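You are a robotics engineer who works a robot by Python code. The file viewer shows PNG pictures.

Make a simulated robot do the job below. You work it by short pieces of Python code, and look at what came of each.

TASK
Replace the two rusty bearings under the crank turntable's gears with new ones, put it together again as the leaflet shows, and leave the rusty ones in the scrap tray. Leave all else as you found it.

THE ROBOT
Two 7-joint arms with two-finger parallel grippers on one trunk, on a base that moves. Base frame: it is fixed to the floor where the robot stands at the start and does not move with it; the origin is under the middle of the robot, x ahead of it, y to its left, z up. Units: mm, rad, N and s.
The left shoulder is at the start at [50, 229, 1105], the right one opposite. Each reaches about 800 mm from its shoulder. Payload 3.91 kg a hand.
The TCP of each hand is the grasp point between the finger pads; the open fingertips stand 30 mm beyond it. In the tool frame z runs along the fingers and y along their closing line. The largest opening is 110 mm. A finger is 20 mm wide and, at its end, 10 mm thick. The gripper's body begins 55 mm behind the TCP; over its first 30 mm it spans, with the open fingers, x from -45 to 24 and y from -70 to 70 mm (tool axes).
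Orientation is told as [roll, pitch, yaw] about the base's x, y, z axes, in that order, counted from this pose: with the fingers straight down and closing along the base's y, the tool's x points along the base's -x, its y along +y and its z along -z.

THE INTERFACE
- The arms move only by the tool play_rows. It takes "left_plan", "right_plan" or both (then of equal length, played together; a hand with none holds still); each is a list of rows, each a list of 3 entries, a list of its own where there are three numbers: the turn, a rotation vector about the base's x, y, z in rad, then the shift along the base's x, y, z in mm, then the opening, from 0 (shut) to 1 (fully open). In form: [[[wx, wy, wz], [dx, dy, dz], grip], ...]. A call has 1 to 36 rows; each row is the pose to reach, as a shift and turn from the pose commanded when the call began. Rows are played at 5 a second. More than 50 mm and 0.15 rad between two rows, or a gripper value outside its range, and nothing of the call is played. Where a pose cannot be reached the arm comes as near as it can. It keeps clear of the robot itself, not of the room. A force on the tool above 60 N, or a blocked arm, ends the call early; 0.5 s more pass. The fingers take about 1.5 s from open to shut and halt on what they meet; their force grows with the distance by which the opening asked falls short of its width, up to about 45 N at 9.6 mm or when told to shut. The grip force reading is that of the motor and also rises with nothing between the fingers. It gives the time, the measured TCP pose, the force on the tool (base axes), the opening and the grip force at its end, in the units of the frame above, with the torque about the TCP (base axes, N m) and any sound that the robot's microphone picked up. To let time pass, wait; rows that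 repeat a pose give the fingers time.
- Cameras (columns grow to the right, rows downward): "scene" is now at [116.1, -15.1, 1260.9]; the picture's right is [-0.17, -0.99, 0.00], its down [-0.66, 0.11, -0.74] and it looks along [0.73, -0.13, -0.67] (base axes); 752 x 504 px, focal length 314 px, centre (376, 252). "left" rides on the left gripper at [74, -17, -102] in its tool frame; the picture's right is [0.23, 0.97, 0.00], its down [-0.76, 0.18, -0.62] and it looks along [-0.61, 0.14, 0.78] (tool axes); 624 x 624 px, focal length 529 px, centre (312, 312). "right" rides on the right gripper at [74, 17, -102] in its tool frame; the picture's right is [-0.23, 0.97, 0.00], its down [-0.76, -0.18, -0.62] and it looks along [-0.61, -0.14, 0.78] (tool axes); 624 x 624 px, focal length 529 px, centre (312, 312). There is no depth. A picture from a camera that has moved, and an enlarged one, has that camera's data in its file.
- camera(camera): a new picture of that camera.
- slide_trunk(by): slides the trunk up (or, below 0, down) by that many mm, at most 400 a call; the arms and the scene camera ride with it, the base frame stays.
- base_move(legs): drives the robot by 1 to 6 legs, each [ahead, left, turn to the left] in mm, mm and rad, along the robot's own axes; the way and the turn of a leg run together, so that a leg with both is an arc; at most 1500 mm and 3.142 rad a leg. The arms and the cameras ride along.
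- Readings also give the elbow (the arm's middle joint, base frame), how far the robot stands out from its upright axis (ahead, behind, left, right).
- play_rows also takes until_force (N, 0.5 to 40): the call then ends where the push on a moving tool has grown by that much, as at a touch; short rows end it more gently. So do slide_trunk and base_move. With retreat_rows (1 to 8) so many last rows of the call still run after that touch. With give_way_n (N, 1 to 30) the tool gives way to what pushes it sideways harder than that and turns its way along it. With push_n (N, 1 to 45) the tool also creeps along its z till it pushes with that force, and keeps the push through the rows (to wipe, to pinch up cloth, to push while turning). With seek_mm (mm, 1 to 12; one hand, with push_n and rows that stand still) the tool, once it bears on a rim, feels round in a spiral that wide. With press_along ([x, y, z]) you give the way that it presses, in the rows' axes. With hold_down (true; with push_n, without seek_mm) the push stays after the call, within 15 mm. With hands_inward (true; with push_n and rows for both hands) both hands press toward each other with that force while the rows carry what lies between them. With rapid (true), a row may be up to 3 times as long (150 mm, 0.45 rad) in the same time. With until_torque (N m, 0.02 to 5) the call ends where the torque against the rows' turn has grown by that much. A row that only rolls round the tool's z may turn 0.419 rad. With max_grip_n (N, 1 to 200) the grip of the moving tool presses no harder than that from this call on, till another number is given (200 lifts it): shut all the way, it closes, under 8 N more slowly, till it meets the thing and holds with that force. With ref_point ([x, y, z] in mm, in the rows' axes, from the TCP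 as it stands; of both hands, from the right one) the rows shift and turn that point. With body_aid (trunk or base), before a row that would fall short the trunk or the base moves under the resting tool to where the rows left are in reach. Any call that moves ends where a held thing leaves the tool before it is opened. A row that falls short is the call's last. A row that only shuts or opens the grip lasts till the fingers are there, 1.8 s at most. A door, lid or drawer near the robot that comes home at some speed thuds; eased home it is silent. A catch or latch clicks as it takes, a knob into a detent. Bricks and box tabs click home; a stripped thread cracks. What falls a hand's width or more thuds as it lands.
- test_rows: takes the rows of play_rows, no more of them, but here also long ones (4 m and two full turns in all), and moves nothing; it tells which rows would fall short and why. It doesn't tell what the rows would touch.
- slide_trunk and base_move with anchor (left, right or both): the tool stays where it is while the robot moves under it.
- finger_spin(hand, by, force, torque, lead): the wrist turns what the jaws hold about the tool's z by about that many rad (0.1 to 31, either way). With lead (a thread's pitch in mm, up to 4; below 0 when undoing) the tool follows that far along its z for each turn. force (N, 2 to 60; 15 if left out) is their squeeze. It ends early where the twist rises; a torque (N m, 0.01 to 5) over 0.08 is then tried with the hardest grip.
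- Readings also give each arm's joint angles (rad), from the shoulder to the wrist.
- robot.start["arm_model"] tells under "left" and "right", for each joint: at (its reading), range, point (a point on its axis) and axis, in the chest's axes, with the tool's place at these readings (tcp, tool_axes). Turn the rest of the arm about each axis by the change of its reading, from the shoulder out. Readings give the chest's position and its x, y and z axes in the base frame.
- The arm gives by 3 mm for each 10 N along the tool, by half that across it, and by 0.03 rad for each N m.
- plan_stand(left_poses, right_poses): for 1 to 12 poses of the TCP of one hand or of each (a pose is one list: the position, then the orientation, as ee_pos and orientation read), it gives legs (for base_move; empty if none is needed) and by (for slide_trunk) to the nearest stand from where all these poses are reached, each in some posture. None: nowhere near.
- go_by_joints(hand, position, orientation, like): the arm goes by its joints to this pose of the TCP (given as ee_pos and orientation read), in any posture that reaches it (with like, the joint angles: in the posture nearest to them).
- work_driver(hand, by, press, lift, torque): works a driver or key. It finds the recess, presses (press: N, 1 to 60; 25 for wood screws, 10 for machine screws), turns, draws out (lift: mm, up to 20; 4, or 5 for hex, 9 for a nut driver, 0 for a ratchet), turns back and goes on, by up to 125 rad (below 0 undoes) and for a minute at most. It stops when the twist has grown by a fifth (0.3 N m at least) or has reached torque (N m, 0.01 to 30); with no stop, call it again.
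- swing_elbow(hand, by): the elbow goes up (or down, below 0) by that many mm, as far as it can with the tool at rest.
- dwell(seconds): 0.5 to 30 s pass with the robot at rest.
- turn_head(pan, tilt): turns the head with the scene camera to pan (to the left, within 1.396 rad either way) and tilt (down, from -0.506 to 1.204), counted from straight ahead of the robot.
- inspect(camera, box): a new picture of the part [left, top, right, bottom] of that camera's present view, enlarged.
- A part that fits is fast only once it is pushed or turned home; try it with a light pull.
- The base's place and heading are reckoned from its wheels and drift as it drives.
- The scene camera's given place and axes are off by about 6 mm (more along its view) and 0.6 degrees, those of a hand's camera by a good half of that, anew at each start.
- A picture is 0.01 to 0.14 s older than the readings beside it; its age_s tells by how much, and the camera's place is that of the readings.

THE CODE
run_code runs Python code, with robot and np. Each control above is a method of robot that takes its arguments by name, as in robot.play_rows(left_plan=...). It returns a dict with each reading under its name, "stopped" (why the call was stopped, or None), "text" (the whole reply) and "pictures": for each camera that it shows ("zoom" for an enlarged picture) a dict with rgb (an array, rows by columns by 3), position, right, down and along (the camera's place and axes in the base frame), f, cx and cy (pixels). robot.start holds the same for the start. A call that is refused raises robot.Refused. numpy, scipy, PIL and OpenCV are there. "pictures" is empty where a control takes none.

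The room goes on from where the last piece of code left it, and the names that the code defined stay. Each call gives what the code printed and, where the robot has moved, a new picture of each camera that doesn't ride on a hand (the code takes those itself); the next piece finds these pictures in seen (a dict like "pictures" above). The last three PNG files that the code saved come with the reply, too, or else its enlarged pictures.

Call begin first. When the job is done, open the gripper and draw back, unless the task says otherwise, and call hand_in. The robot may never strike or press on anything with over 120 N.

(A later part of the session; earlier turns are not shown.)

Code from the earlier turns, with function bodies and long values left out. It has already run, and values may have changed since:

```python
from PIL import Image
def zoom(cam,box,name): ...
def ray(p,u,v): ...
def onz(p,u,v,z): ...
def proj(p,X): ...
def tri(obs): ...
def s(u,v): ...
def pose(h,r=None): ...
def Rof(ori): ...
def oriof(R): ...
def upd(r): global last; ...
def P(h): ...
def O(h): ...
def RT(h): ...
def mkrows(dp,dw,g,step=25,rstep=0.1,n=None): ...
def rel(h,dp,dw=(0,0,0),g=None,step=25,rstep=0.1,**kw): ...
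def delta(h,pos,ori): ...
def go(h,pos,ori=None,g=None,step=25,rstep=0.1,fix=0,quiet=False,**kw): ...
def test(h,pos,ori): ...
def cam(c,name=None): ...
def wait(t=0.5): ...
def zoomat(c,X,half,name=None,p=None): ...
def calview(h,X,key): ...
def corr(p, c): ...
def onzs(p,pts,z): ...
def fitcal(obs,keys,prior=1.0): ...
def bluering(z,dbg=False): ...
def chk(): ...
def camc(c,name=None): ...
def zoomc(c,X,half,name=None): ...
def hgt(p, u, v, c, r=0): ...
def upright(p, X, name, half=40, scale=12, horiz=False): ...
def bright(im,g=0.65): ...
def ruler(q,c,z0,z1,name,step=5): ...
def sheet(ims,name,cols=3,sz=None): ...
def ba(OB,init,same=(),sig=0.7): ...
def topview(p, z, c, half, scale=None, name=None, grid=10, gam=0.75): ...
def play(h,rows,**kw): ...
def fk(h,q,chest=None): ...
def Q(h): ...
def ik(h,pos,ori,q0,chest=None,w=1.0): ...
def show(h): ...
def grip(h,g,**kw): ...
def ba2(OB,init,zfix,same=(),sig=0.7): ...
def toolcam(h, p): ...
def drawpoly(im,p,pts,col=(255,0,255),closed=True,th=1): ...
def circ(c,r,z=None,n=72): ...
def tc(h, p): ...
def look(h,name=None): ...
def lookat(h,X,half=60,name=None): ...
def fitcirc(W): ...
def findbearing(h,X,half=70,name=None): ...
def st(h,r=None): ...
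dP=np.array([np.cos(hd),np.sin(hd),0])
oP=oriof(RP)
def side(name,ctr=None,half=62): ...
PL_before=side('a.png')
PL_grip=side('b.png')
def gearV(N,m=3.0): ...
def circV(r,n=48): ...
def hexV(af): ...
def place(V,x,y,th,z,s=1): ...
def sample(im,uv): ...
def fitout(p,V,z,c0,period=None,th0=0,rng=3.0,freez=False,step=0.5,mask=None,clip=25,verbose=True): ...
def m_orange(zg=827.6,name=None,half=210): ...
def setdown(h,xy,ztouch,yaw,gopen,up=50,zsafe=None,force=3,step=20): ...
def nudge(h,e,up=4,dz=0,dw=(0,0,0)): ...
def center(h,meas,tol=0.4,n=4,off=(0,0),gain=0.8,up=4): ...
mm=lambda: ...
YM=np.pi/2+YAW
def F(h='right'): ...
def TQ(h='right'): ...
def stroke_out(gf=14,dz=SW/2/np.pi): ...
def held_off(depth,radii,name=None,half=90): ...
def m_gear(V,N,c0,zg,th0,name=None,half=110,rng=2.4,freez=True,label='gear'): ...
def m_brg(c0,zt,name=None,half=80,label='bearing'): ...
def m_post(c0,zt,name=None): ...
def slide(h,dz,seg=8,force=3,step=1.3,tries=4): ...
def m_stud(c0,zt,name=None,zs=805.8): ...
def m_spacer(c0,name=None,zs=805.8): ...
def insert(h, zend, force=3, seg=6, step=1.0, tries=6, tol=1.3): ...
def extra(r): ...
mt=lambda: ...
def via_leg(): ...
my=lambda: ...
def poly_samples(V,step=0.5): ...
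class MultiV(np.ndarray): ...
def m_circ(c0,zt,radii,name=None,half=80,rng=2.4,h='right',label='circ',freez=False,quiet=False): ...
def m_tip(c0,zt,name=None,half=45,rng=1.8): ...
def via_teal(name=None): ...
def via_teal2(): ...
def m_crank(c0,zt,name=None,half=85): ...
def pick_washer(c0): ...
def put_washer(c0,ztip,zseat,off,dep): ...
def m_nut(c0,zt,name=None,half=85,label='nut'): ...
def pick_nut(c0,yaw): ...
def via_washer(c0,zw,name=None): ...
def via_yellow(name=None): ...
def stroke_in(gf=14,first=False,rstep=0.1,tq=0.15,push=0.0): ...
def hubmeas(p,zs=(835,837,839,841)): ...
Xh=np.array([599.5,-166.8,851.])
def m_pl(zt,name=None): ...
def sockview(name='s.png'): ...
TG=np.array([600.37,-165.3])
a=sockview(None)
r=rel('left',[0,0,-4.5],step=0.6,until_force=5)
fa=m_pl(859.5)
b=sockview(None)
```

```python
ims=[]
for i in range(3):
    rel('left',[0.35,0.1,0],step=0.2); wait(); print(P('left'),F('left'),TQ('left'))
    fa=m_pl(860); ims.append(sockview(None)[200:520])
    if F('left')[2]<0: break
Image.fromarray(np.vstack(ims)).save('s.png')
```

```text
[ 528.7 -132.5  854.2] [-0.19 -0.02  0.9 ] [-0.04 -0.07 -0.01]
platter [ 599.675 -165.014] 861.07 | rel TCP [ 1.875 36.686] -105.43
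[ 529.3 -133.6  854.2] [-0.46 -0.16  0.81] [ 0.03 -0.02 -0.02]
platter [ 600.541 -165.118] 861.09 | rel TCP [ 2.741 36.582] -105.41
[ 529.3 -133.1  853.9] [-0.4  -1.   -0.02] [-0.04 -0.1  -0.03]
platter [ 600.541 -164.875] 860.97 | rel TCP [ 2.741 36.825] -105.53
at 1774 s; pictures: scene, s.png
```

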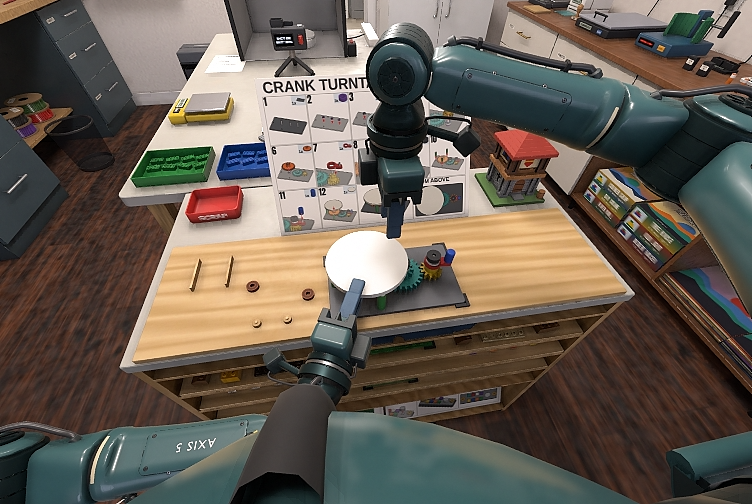

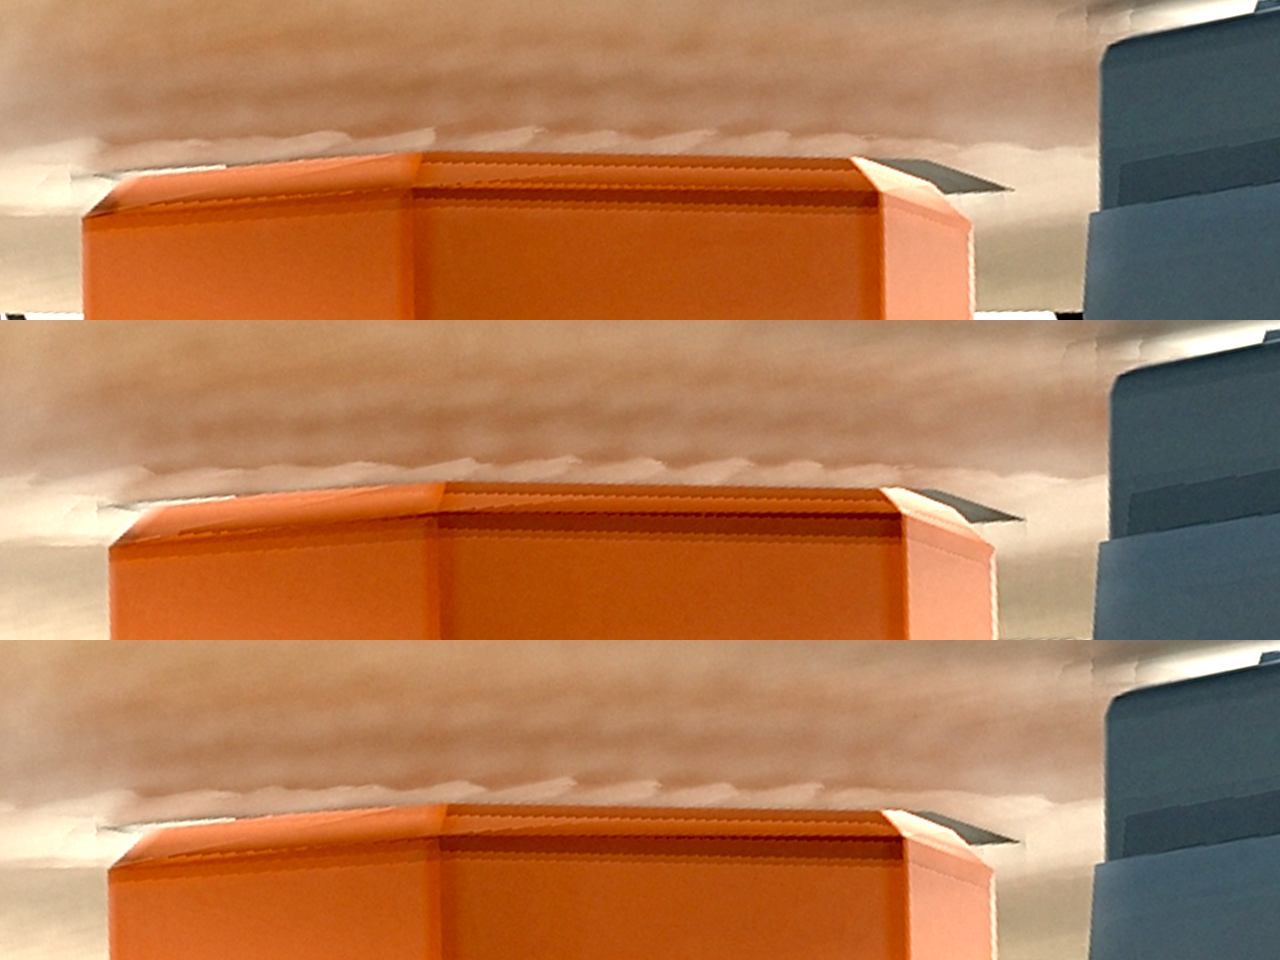

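```python
ims=[]
for i in range(3):
    f=F('left'); e=np.clip(np.where(np.abs(f[:2])>0.45,f[:2]/3.5,0),-0.4,0.4)
    r=rel('left',[e[0],e[1],-1.2],step=0.4,until_force=3); wait(); print(e,P('left'),F('left'),TQ('left'))
    fa=m_pl(860); ims.append(sockview(None)[200:520])
    if F('left')[2]>3: break
Image.fromarray(np.vstack(ims)).save('s.png')
```

```text
[ 0.    -0.286] [ 529.2 -133.1  853.6] [ 0.18 -0.42  2.28] [-0.08 -0.18  0.  ]
platter [ 600.376 -164.766] 860.91 | rel TCP [ 2.676 36.834] -105.59
[0. 0.] [ 528.4 -133.8  852.8] [-0.07 -0.19  4.27] [-0.19 -0.37 -0.03]
platter [ 600.491 -165.242] 860.47 | rel TCP [ 2.891 36.458] -106.03
at 1777 s; pictures: scene, s.png
```

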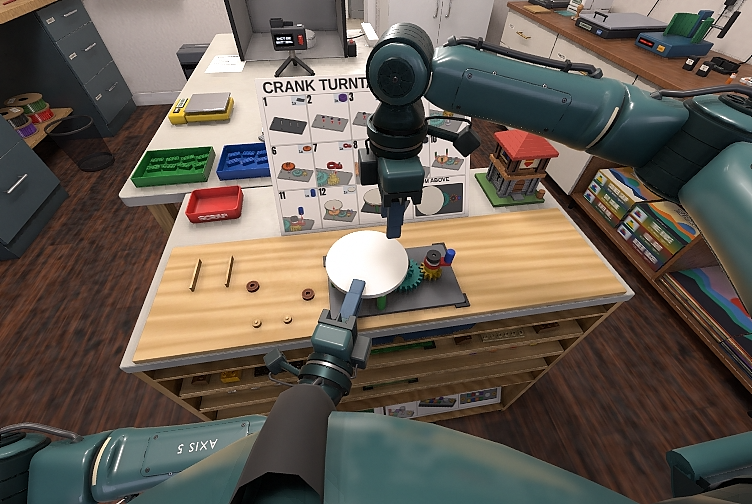

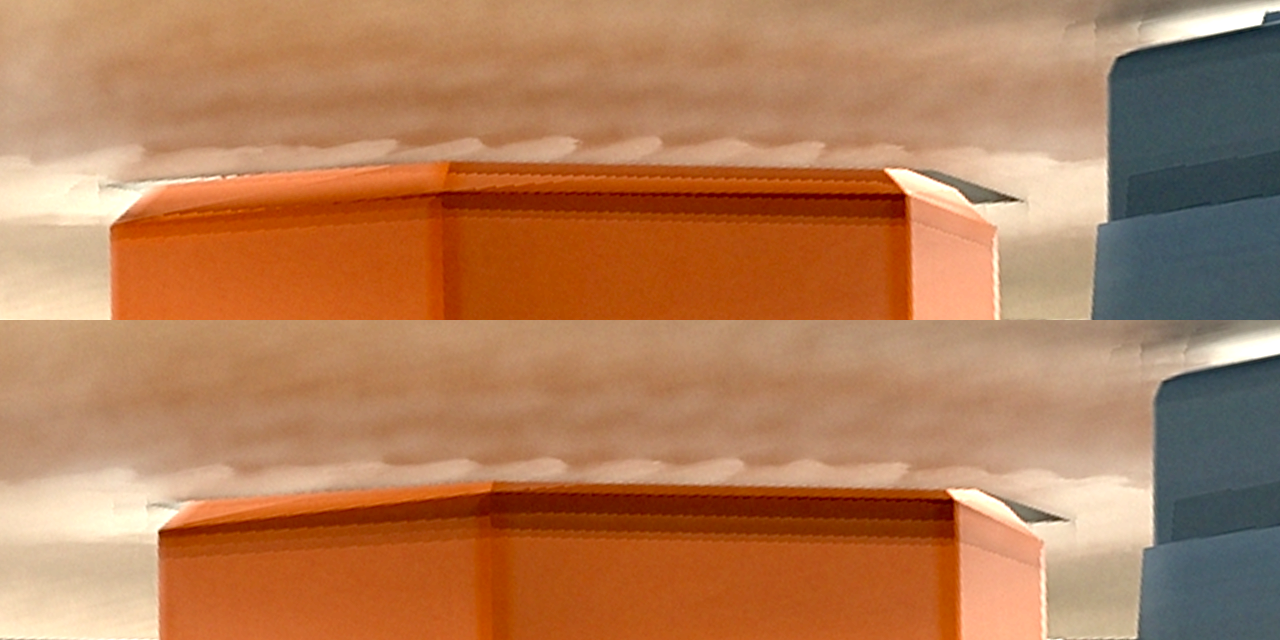

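```python
ims=[]
for i in range(4):
    rel('left',[0.3,-0.3,0],step=0.2); wait(); print(P('left'),F('left'),TQ('left'))
    fa=m_pl(860); ims.append(sockview(None)[200:520])
    if F('left')[2]<1.0 or np.linalg.norm(F('left')[:2])>2.5: break
Image.fromarray(np.vstack(ims)).save('s.png')
```

```text
[ 528.5 -134.   852.9] [ 0.13 -1.09  3.92] [-0.14 -0.3  -0.06]
platter [ 600.59  -165.293] 860.48 | rel TCP [ 2.89  36.307] -106.02
[ 528.4 -133.8  853. ] [-0.22 -0.56  3.62] [-0.13 -0.34 -0.06]
platter [ 600.554 -165.238] 860.46 | rel TCP [ 2.854 36.462] -106.04
[ 529.9 -133.7  853.2] [-0.29 -0.15  3.71] [-0.12 -0.29 -0.05]
platter [ 601.073 -165.501] 860.47 | rel TCP [ 3.473 36.099] -106.13
[ 530.  -133.3  852.8] [ 0.33 -0.74  4.28] [-0.15 -0.38 -0.08]
platter [ 601.121 -165.268] 860.33 | rel TCP [ 3.521 36.432] -106.27
at 1782 s; pictures: scene, s.png
```

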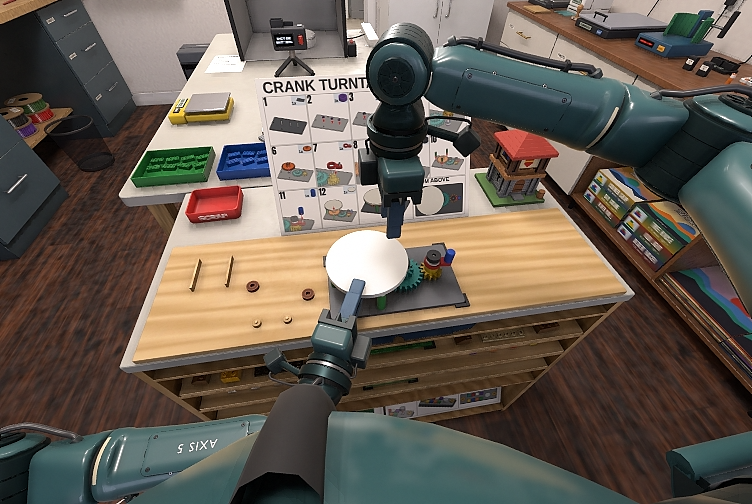

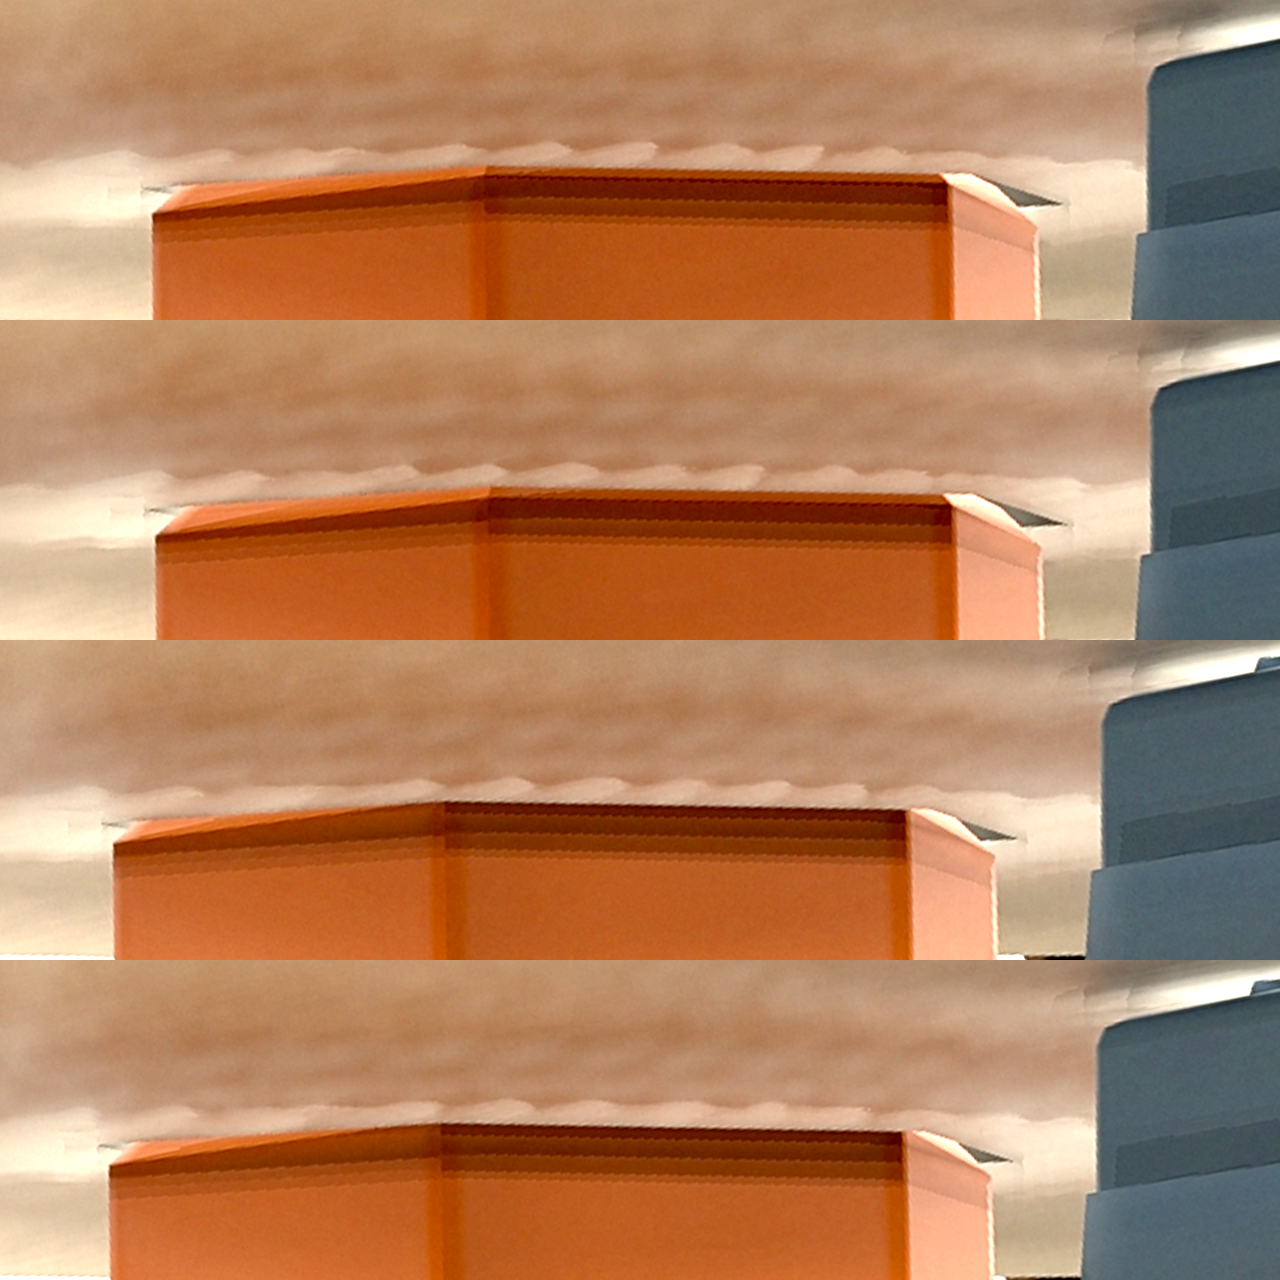

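```python
ims=[]
for i in range(4):
    rel('left',[0.3,-0.35,0],step=0.25); wait(); print(P('left'),F('left'),TQ('left'))
    fa=m_pl(860); ims.append(sockview(None)[200:520])
    if F('left')[2]<1.0 or F('left')[:2]@[0.68,-0.73]<-1.8: break
Image.fromarray(np.vstack(ims)).save('s.png')
```

```text
[ 529.9 -133.7  853.1] [-0.08 -0.21  4.11] [-0.16 -0.31  0.  ]
platter [ 601.159 -165.498] 860.41 | rel TCP [ 3.459 36.102] -106.19
[ 528.3 -134.7  853.8] [-0.18  0.55  2.79] [-0.06 -0.27  0.04]
platter [ 601.047 -166.066] 860.52 | rel TCP [ 3.347 35.534] -106.08
[ 530. -136.  850.] [-0.96  1.04 -0.97] [0.07 0.12 0.01]
platter [ 601.807 -166.763] 857.14 | rel TCP [ 4.007 34.837] -109.36
at 1785 s; pictures: scene, s.png
```

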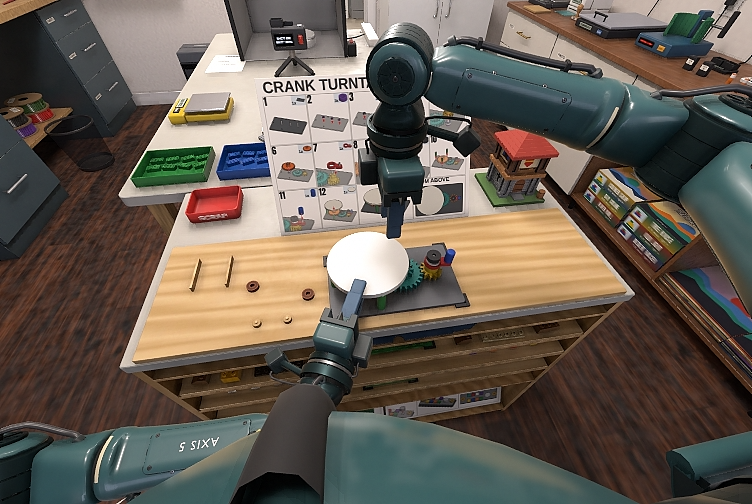

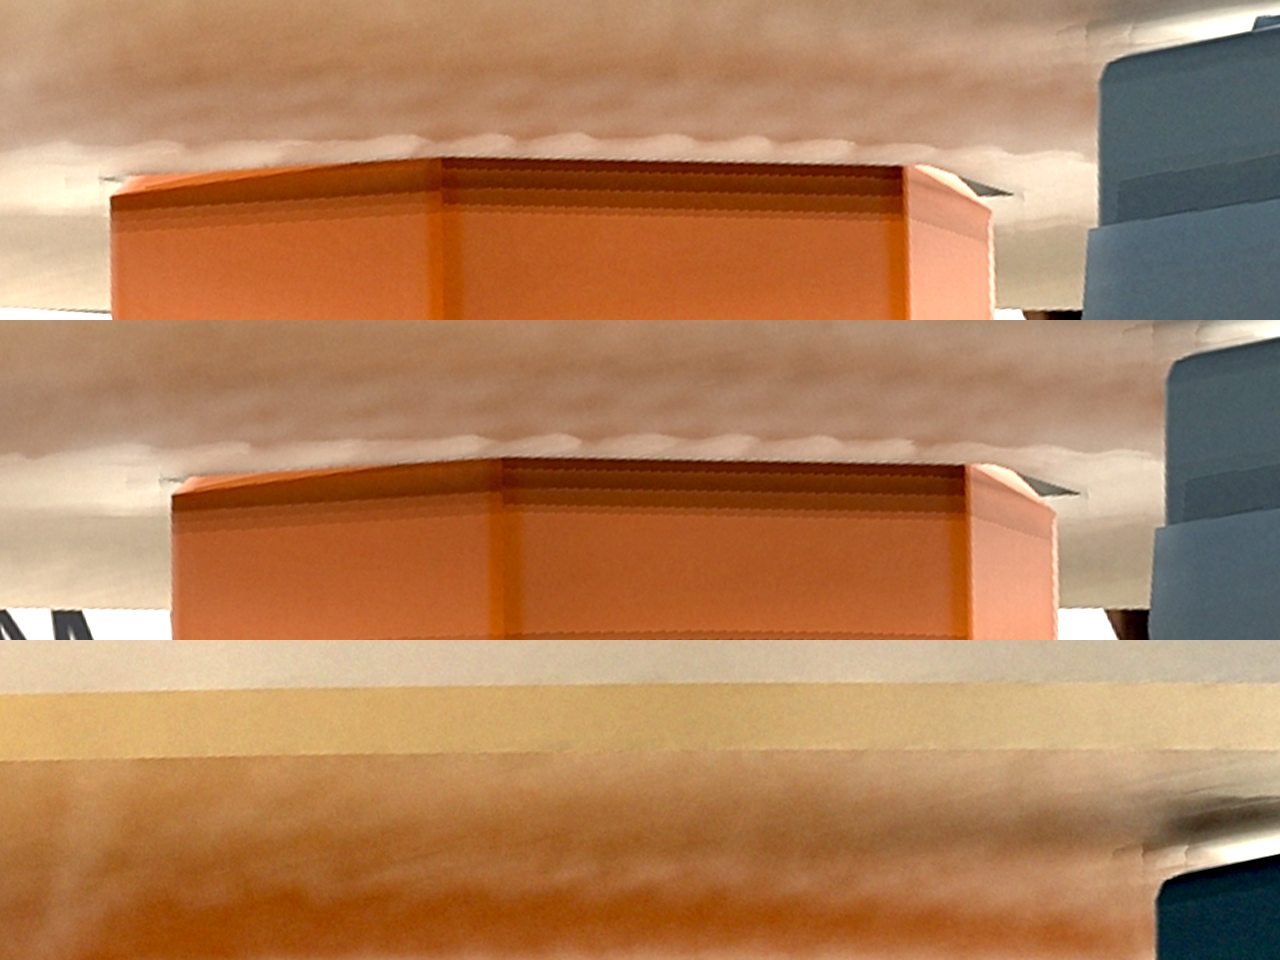

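```python
r=rel('left',[-0.3,0.3,-2.0],step=0.5,until_force=3); wait(); print(P('left'),O('left'),F('left'),TQ('left'),r['stopped'])
fa=m_circ([601,-166],855,[70],half=200,rng=2.4,freez=True)
if not r['stopped']:
    r=rel('left',[0,0,-3.0],step=0.5,until_force=3); wait(); print(P('left'),O('left'),F('left'),TQ('left'),r['stopped'])
    fa=m_circ([601,-166],854,[70],half=200,rng=2.4,freez=True)
z,q=side(None)
Image.fromarray(np.hstack([PL_grip[1]['rgb'],q['rgb']])).resize((1500,750)).save('cmp.png')
```

```text
[ 530.1 -134.7  848.7] [ 1.569  0.004 -2.006] [-0.55  0.25 -1.09] [ 0.04 -0.01  0.  ] None
circ [ 601.755 -166.544] 855.96 | rel TCP [ 3.855 35.056] -110.44
   > stopped in row 6 (left hand): touch
[ 530.2 -134.5  848.1] [ 1.574  0.003 -2.008] [-2.49  0.94 -0.48] [0.02 0.05 0.05] stopped in row 6 (left hand): the force on the tool changed by as much as was asked; the commanded pose now lies on the row's line, as far along as the tool got
circ [ 601.779 -166.302] 854.54 | rel TCP [ 4.079 35.298] -111.96
at 1790 s; pictures: scene, cmp.png
```

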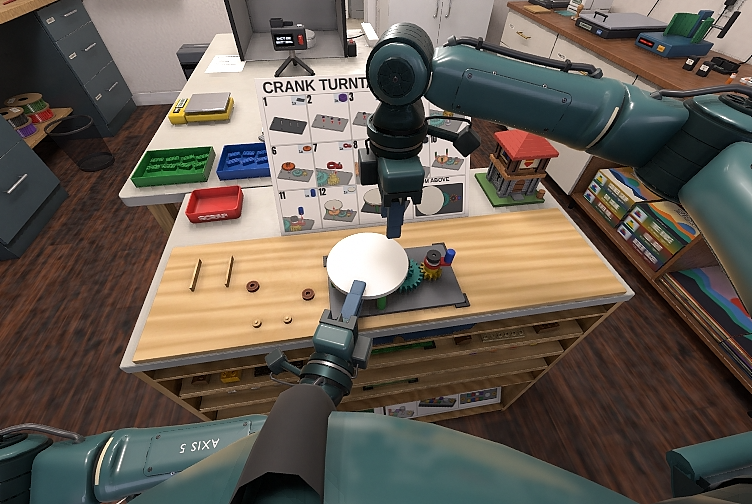

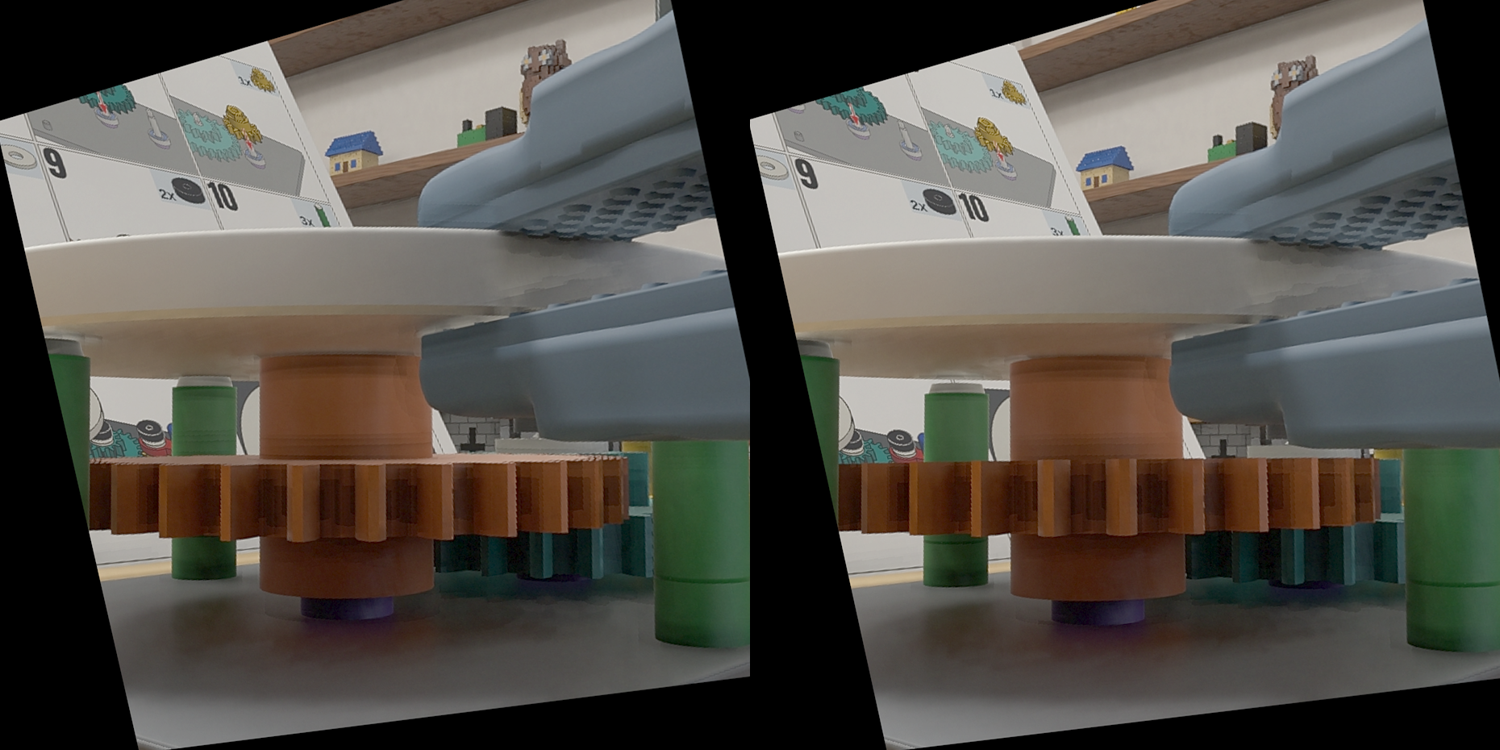

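```python
rel('left',[-0.5,0.2,0],step=0.3); wait(); st('left')
grip('left',19/110); wait(); st('left')
z,q=side('s0.png')
r=rel('left',-dP*20+[0,0,0.8],step=3,until_force=3); wait(); st('left')
if not r['stopped']:
    r=rel('left',-dP*28,step=5,until_force=3); wait(); st('left')
z,q=side('s1.png')
fa=m_circ([601,-166],854,[70],half=200,rng=2.4,freez=True)
```

```text
left pos [530.1, -134.4, 848.0] ori [1.574, 0.003, -2.006] F [-0.31, 0.37, -0.24] T [0.01, 0.0, -0.01] open 9.2 gf 36.9
left pos [530.2, -134.4, 848.0] ori [1.574, 0.003, -2.006] F [-0.34, 0.4, 0.08] T [0.04, 0.03, 0.0] open 19.1 gf 0.0
left pos [512.6, -125.9, 848.5] ori [1.574, 0.003, -2.006] F [0.14, -0.06, 0.13] T [-0.02, -0.01, -0.03] open 19.1 gf 0.0
left pos [487.1, -113.6, 850.2] ori [1.574, 0.005, -2.005] F [-0.33, 0.3, -0.35] T [-0.02, 0.03, 0.0] open 19.1 gf 0.0
circ [ 601.12 -166.14] 854.46 | rel TCP [ 3.22 35.56] -111.94
at 1796 s; pictures: scene, s0.png, s1.png
```

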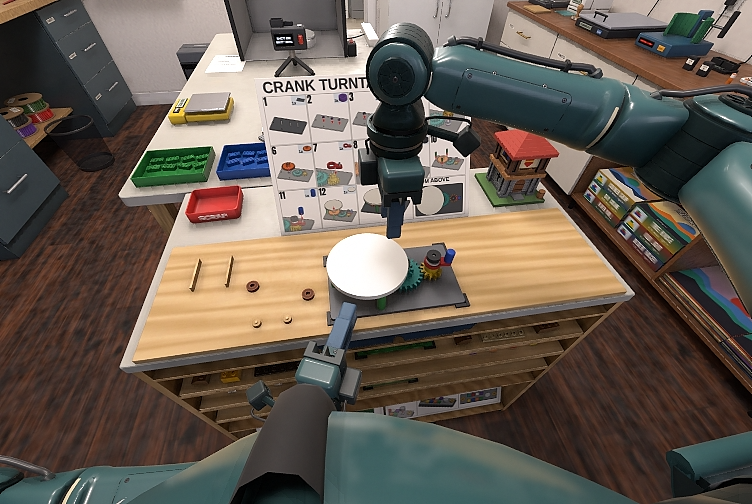

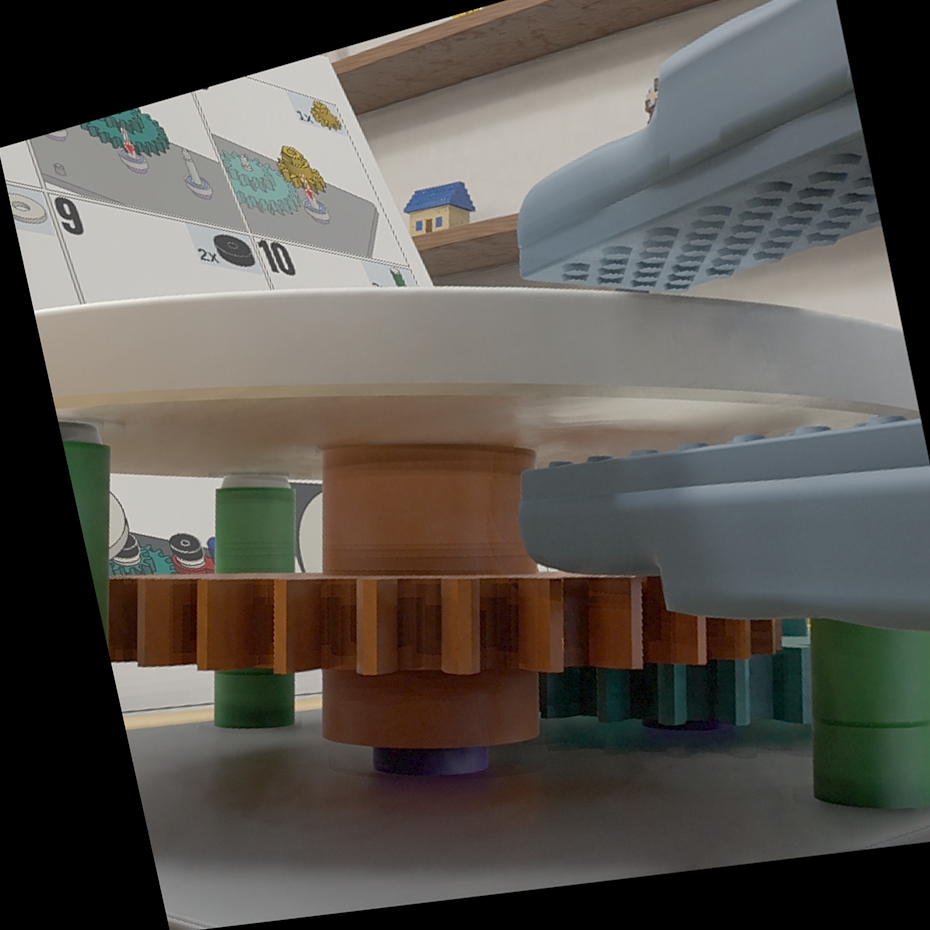

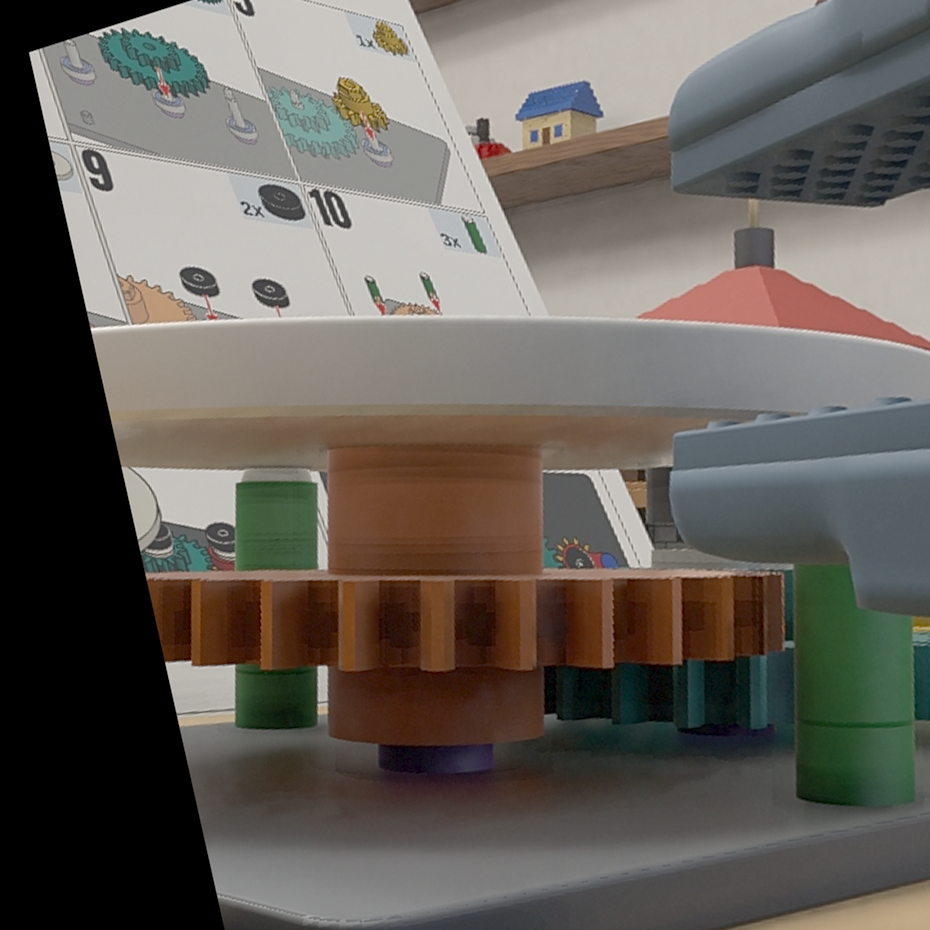

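```python
Xc=np.array([599.5,-166.8,830.])
zc=lookat('left',Xc,140)
a=upright(PL_before[0],Xc,None,half=42,scale=9); b=upright(zc,Xc,None,half=42,scale=9)
Image.fromarray(np.hstack([bright(a['rgb'],.6),bright(b['rgb'],.6)])).save('cmp.png')
go('right',[620,-430,965],[0,0,YM])
rel('left',[0,0,70],step=12,until_force=4); st('left'); show('left')
```

```text
right pos [618.8, -431.6, 963.5] ori [0.001, 0.002, 1.551] F [0.7, -1.2, 1.0] T [0.03, -0.01, 0.0] open 34.9 gf 0.1
left pos [487.4, -110.9, 920.0] ori [1.571, 0.004, -2.006] F [-0.4, -0.3, 0.7] T [-0.03, -0.01, -0.02] open 19.1 gf 0.0
left [ 0.6    0.513 -1.613  2.302 -0.937 -1.288 -0.171] elbow [347.8, 265.0, 888.6] chest z 1119.2
at 1802 s; pictures: scene, cmp.png
```

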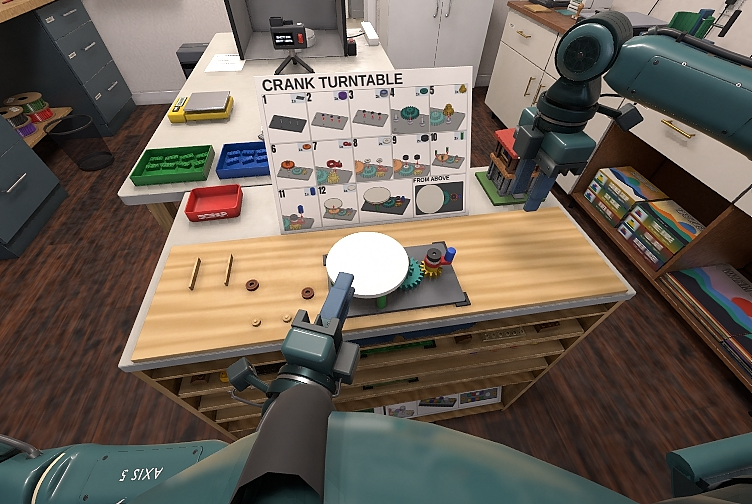

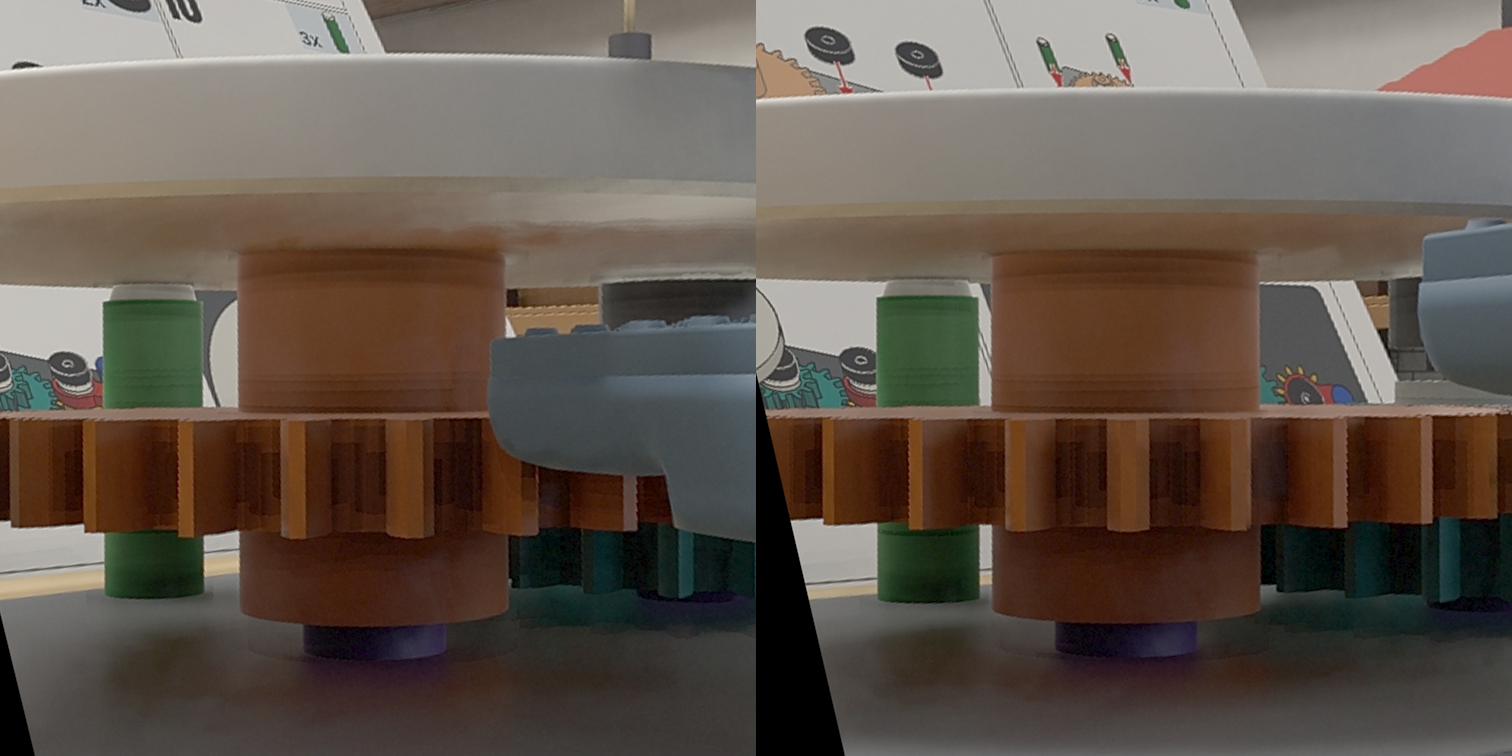

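```python
go('left',[500,-30,1010],oP,step=20); show('left')
q0=np.array(Q('left'))
res=ik('left',[520,0,1000],[0,0,0.0],np.array([1.6,0.53,-1.39,1.98,-1.45,1.74,-0.3]))
print(res)
res=ik('left',[520,0,1000],[0,0,1.57],np.array([1.6,0.53,-1.39,1.98,-1.45,1.74,-1.68]))
print(res)
print([j['range'] for j in robot.start['arm_model']['left']['joints']] if 'joints' in robot.start['arm_model']['left'] else robot.start['arm_model']['left'])
```

```text
> left hand out of reach, approached as far as the arm can: row 5 (row 5: joint 4 at its end (1 is at the shoulder); short by 15.0 mm and 0.0 rad)
left pos [495.6, -64.3, 972.1] ori [1.571, 0.004, -2.008] F [-0.3, -0.5, 0.9] T [0.04, -0.01, 0.02] open 19.1 gf 0.1
left [ 0.672  0.689 -1.517  2.51  -0.778 -1.272 -0.229] elbow [349.4, 314.1, 926.9] chest z 1119.2
(array([ 1.952,  0.602, -1.76 ,  2.015, -1.274,  1.468, -1.775]), np.float64(0.0012616683363881921), np.float64(0.4986617444497208), array([ 440.653,  288.899, 1215.021]))
(array([ 1.964,  0.6  , -1.773,  2.014, -1.268,  1.458, -0.208]), np.float64(0.0013012014648487496), np.float64(0.49906133445174516), array([ 439.915,  288.382, 1217.754]))
{'at': [1.82771, 0.30351, -1.51617, 1.32593, -1.36258, 1.75475, -2.09282], 'range': [[-1.15192, 2.96706], [-0.40143, 2.56563], [-2.56563, 2.56563], [0.03491, 2.51327], [-2.86234, 2.86234], [-2.00713, 2.00713], [-3.00197, 3.00197]], 'point': [[50.0, 164.6, 0.0], [50.0, 229.0, 0.0], [135.8, 256.8, 22.6], [341.6, 302.6, 77.8], [405.3, 231.2, 99.5], [505.3, 57.4, 136.9], [505.3, 57.4, 81.9]], 'axis': [[0.0, -1.0, 0.0], [-0.2541, 0.0, 0.9672], [-0.923, -0.2988, -0.2425], [0.2695, -0.0522, -0.9616], [-0.4902, 0.852, -0.1836], [0.8667, 0.4989, 0.0008], [-0.001, 0.0002, 1.0]], 'slides': [False, False, False, False, False, False, False], 'tcp':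 [505.5, 57.4, -53.1], 'tool_axes': [[-1.0, -0.0002, -0.001], [-0.0002, 1.0, -0.0002], [0.001, -0.0002, -1.0]]}
at 1803 s; pictures: scene
```

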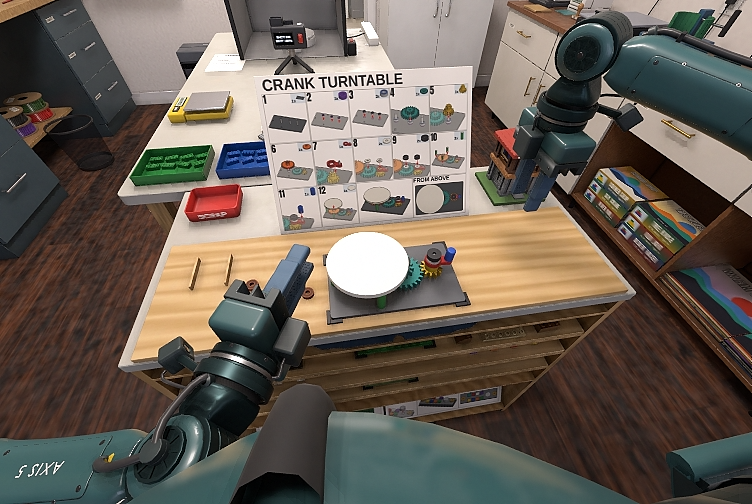

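```python
q0=np.array(Q('left'))
q1,err,mg,el=ik('left',[540,0,1000],[0,0,1.57],np.array([1.6,0.53,-1.39,1.98,-1.45,1.74,-0.3]))
print(q1,err)
for s in np.linspace(0,1,11):
    p,R,e=fk('left',q0+(q1-q0)*s)
    print(round(s,1),np.round(p),'tip',np.round(p+R[:,2]*30),'cam',np.round(p+R@[74,-17,-102]),'z',np.round(R[:,2],2),'el',np.round(e))
```

```text
[ 1.954  0.582 -1.782  1.939 -1.271  1.464 -0.265] 0.0012889812614217651
0.0 [495. -65. 972.] tip [523. -78. 972.] cam [435.  45. 956.] z [ 0.91 -0.43  0.  ] el [350. 311. 923.]
0.1 [ 493. -110. 1005.] tip [ 516. -129. 1010.] cam [465.  12. 983.] z [ 0.76 -0.63  0.15] el [374. 308. 943.]
0.2 [ 479. -147. 1026.] tip [ 495. -171. 1033.] cam [ 484.  -21. 1012.] z [ 0.55 -0.81  0.23] el [397. 306. 966.]
0.3 [ 459. -174. 1032.] tip [ 468. -202. 1038.] cam [ 494.  -52. 1037.] z [ 0.31 -0.93  0.2 ] el [416. 303. 992.]
0.4 [ 442. -189. 1024.] tip [ 444. -219. 1027.] cam [ 498.  -80. 1057.] z [ 0.08 -0.99  0.08] el [ 432.  300. 1021.]
0.5 [ 432. -190. 1006.] tip [ 429. -219. 1002.] cam [ 499. -101. 1068.] z [-0.11 -0.99 -0.12] el [ 444.  297. 1051.]
0.6 [ 435. -176.  984.] tip [ 429. -203.  973.] cam [ 501. -115. 1074.] z [-0.22 -0.91 -0.36] el [ 452.  295. 1083.]
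0.7 [ 451. -147.  965.] tip [ 444. -170.  947.] cam [ 508. -120. 1076.] z [-0.24 -0.76 -0.61] el [ 457.  292. 1116.]
0.8 [ 478. -106.  958.] tip [ 472. -123.  934.] cam [ 520. -114. 1078.] z [-0.2  -0.54 -0.82] el [ 457.  289. 1150.]
0.9 [510. -56. 969.] tip [507. -64. 940.] cam [ 537.  -99. 1086.] z [-0.11 -0.28 -0.95] el [ 452.  286. 1183.]
1.0 [ 540.   -0. 1000.] tip [540.  -0. 970.] cam [ 557.  -74. 1102.] z [ 0. -0. -1.] el [ 444.  284. 1216.]
at 1803 s; pictures: none, as the robot has not moved
```

```python
r=robot.go_by_joints(hand='left',position=[540,0,1000],orientation=[0,0,1.57],like=[float(v) for v in q1]); upd(r); print(r['stopped']); st('left'); show('left')
grip('left',36/110,max_grip_n=20)
go('left',[600,0,930],[0,0,1.57]); wait()
p=look('left','l.png')
```

```text
None
left pos [540.3, -0.4, 999.7] ori [0.003, -0.002, 1.568] F [-0.4, 0.2, -0.4] T [0.0, 0.02, 0.0] open 19.1 gf 0.1
left [ 1.93   0.583 -1.759  1.937 -1.285  1.482 -0.262] elbow [445.0, 283.9, 1209.3] chest z 1120.5
left pos [597.4, 0.5, 931.6] ori [-0.002, -0.002, 1.568] F [0.5, 0.0, -0.5] T [0.02, 0.05, 0.0] open 36.0 gf 0.0
at 1810 s; pictures: scene, l.png
```

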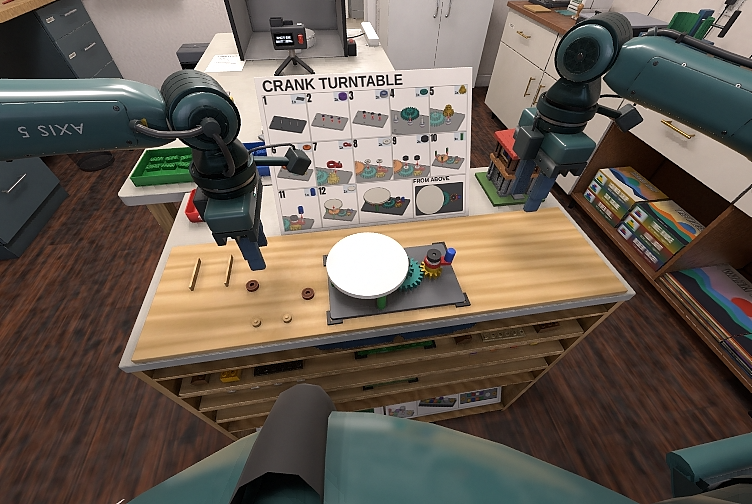

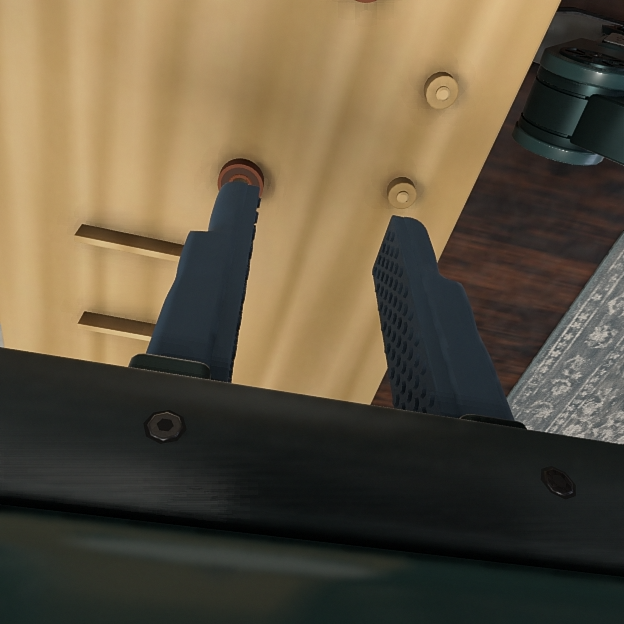

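```python
go('left',[640,130,970],[0,0,0.0]); show('left')
go('left',[740,165,960],[0,0,0.0]); wait(); show('left')
TA=look('left','ta.png')
for pitch in (0,-0.3,-0.5,-0.7):
    print(pitch); test('left',[880,165,812],[0,pitch,0])
z=zoom('scene',[150,150,280,237],'sc.png')
```

```text
left pos [642.5, 131.2, 969.0] ori [0.002, 0.0, 0.004] F [0.2, 0.5, 0.3] T [0.02, -0.02, 0.01] open 36.0 gf 0.2
left [ 1.799  0.777 -1.761  1.604 -1.412  1.538 -2.328] elbow [419.2, 333.3, 1166.5] chest z 1116.0
left pos [741.7, 165.6, 959.4] ori [0.001, 0.006, -0.002] F [0.6, 0.3, 0.0] T [-0.02, 0.01, -0.02] open 36.0 gf 0.1
left [ 1.712  0.559 -1.744  1.019 -1.419  1.553 -2.697] elbow [461.1, 278.4, 1152.3] chest z 1116.0
0
left hand would fall short: row 6, 7, 8, 9, 10, 11, 12 (row 6: joint 7 at its end (1 is at the shoulder); short by 18.0 mm and 0.0 rad; no clear posture reaches the last pose from here; it does with the base 200.0 mm ahead and 0.0 to the left; with body_aid the robot looks for a place from which the rows are in reach)
-0.3
left hand would fall short: row 9, 10, 11, 12 (row 9: joint 7 at its end (1 is at the shoulder); short by 17.0 mm and 0.017 rad; no clear posture reaches the last pose from here; it does with the base 100.0 mm ahead and 0.0 to the left; with body_aid the robot looks for a place from which the rows are in reach)
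-0.5
left hand would fall short: row 12 (row 12: joint 7 at its end (1 is at the shoulder); short by 6.0 mm and 0.017 rad; the last pose is in reach with the trunk moved by -50.0 mm; with body_aid the robot looks for a place from which the rows are in reach)
-0.7
every row is in reach
at 1815 s; pictures: scene, ta.png, sc.png
```

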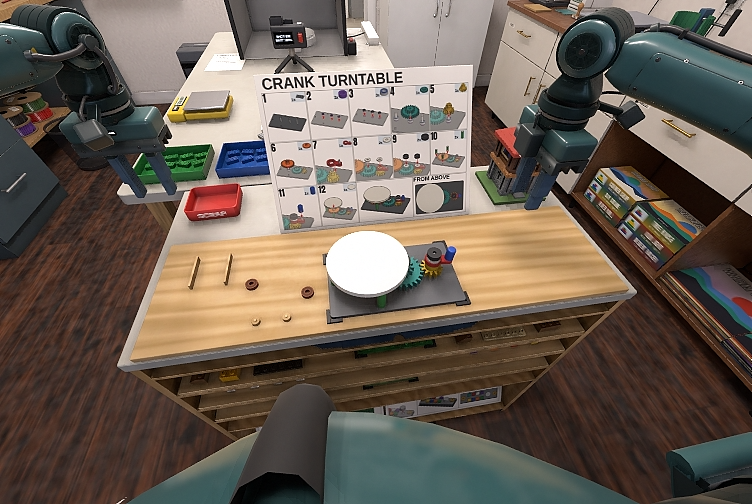

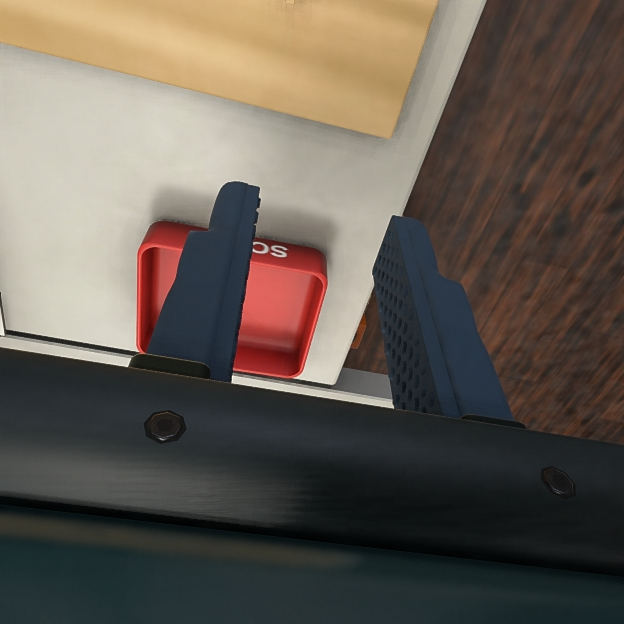

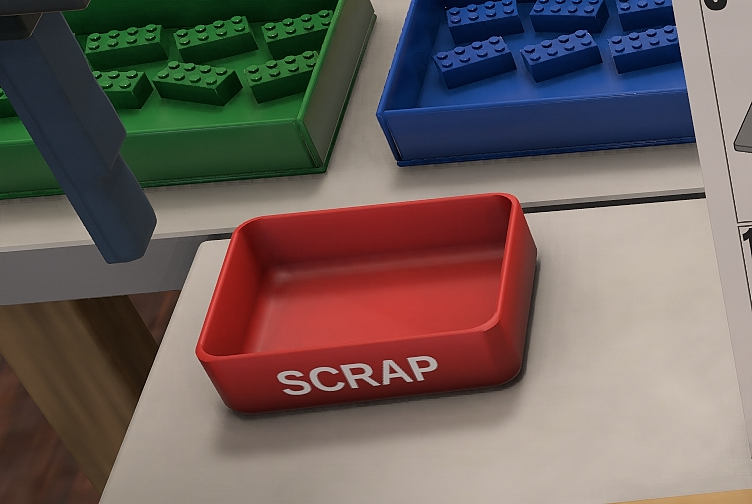

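```python
go('left',[760,260,935],[0,-0.15,0.2]); wait(); show('left')
TB=look('left','tb.png')
```

```text
left pos [757.8, 257.0, 937.5] ori [-0.009, -0.15, 0.207] F [0.2, 0.6, -0.1] T [-0.01, -0.01, -0.03] open 36.0 gf 0.1
left [ 1.674  0.714 -1.747  1.005 -1.511  1.384 -2.649] elbow [435.0, 318.7, 1140.5] chest z 1116.0
at 1817 s; pictures: scene, tb.png
```

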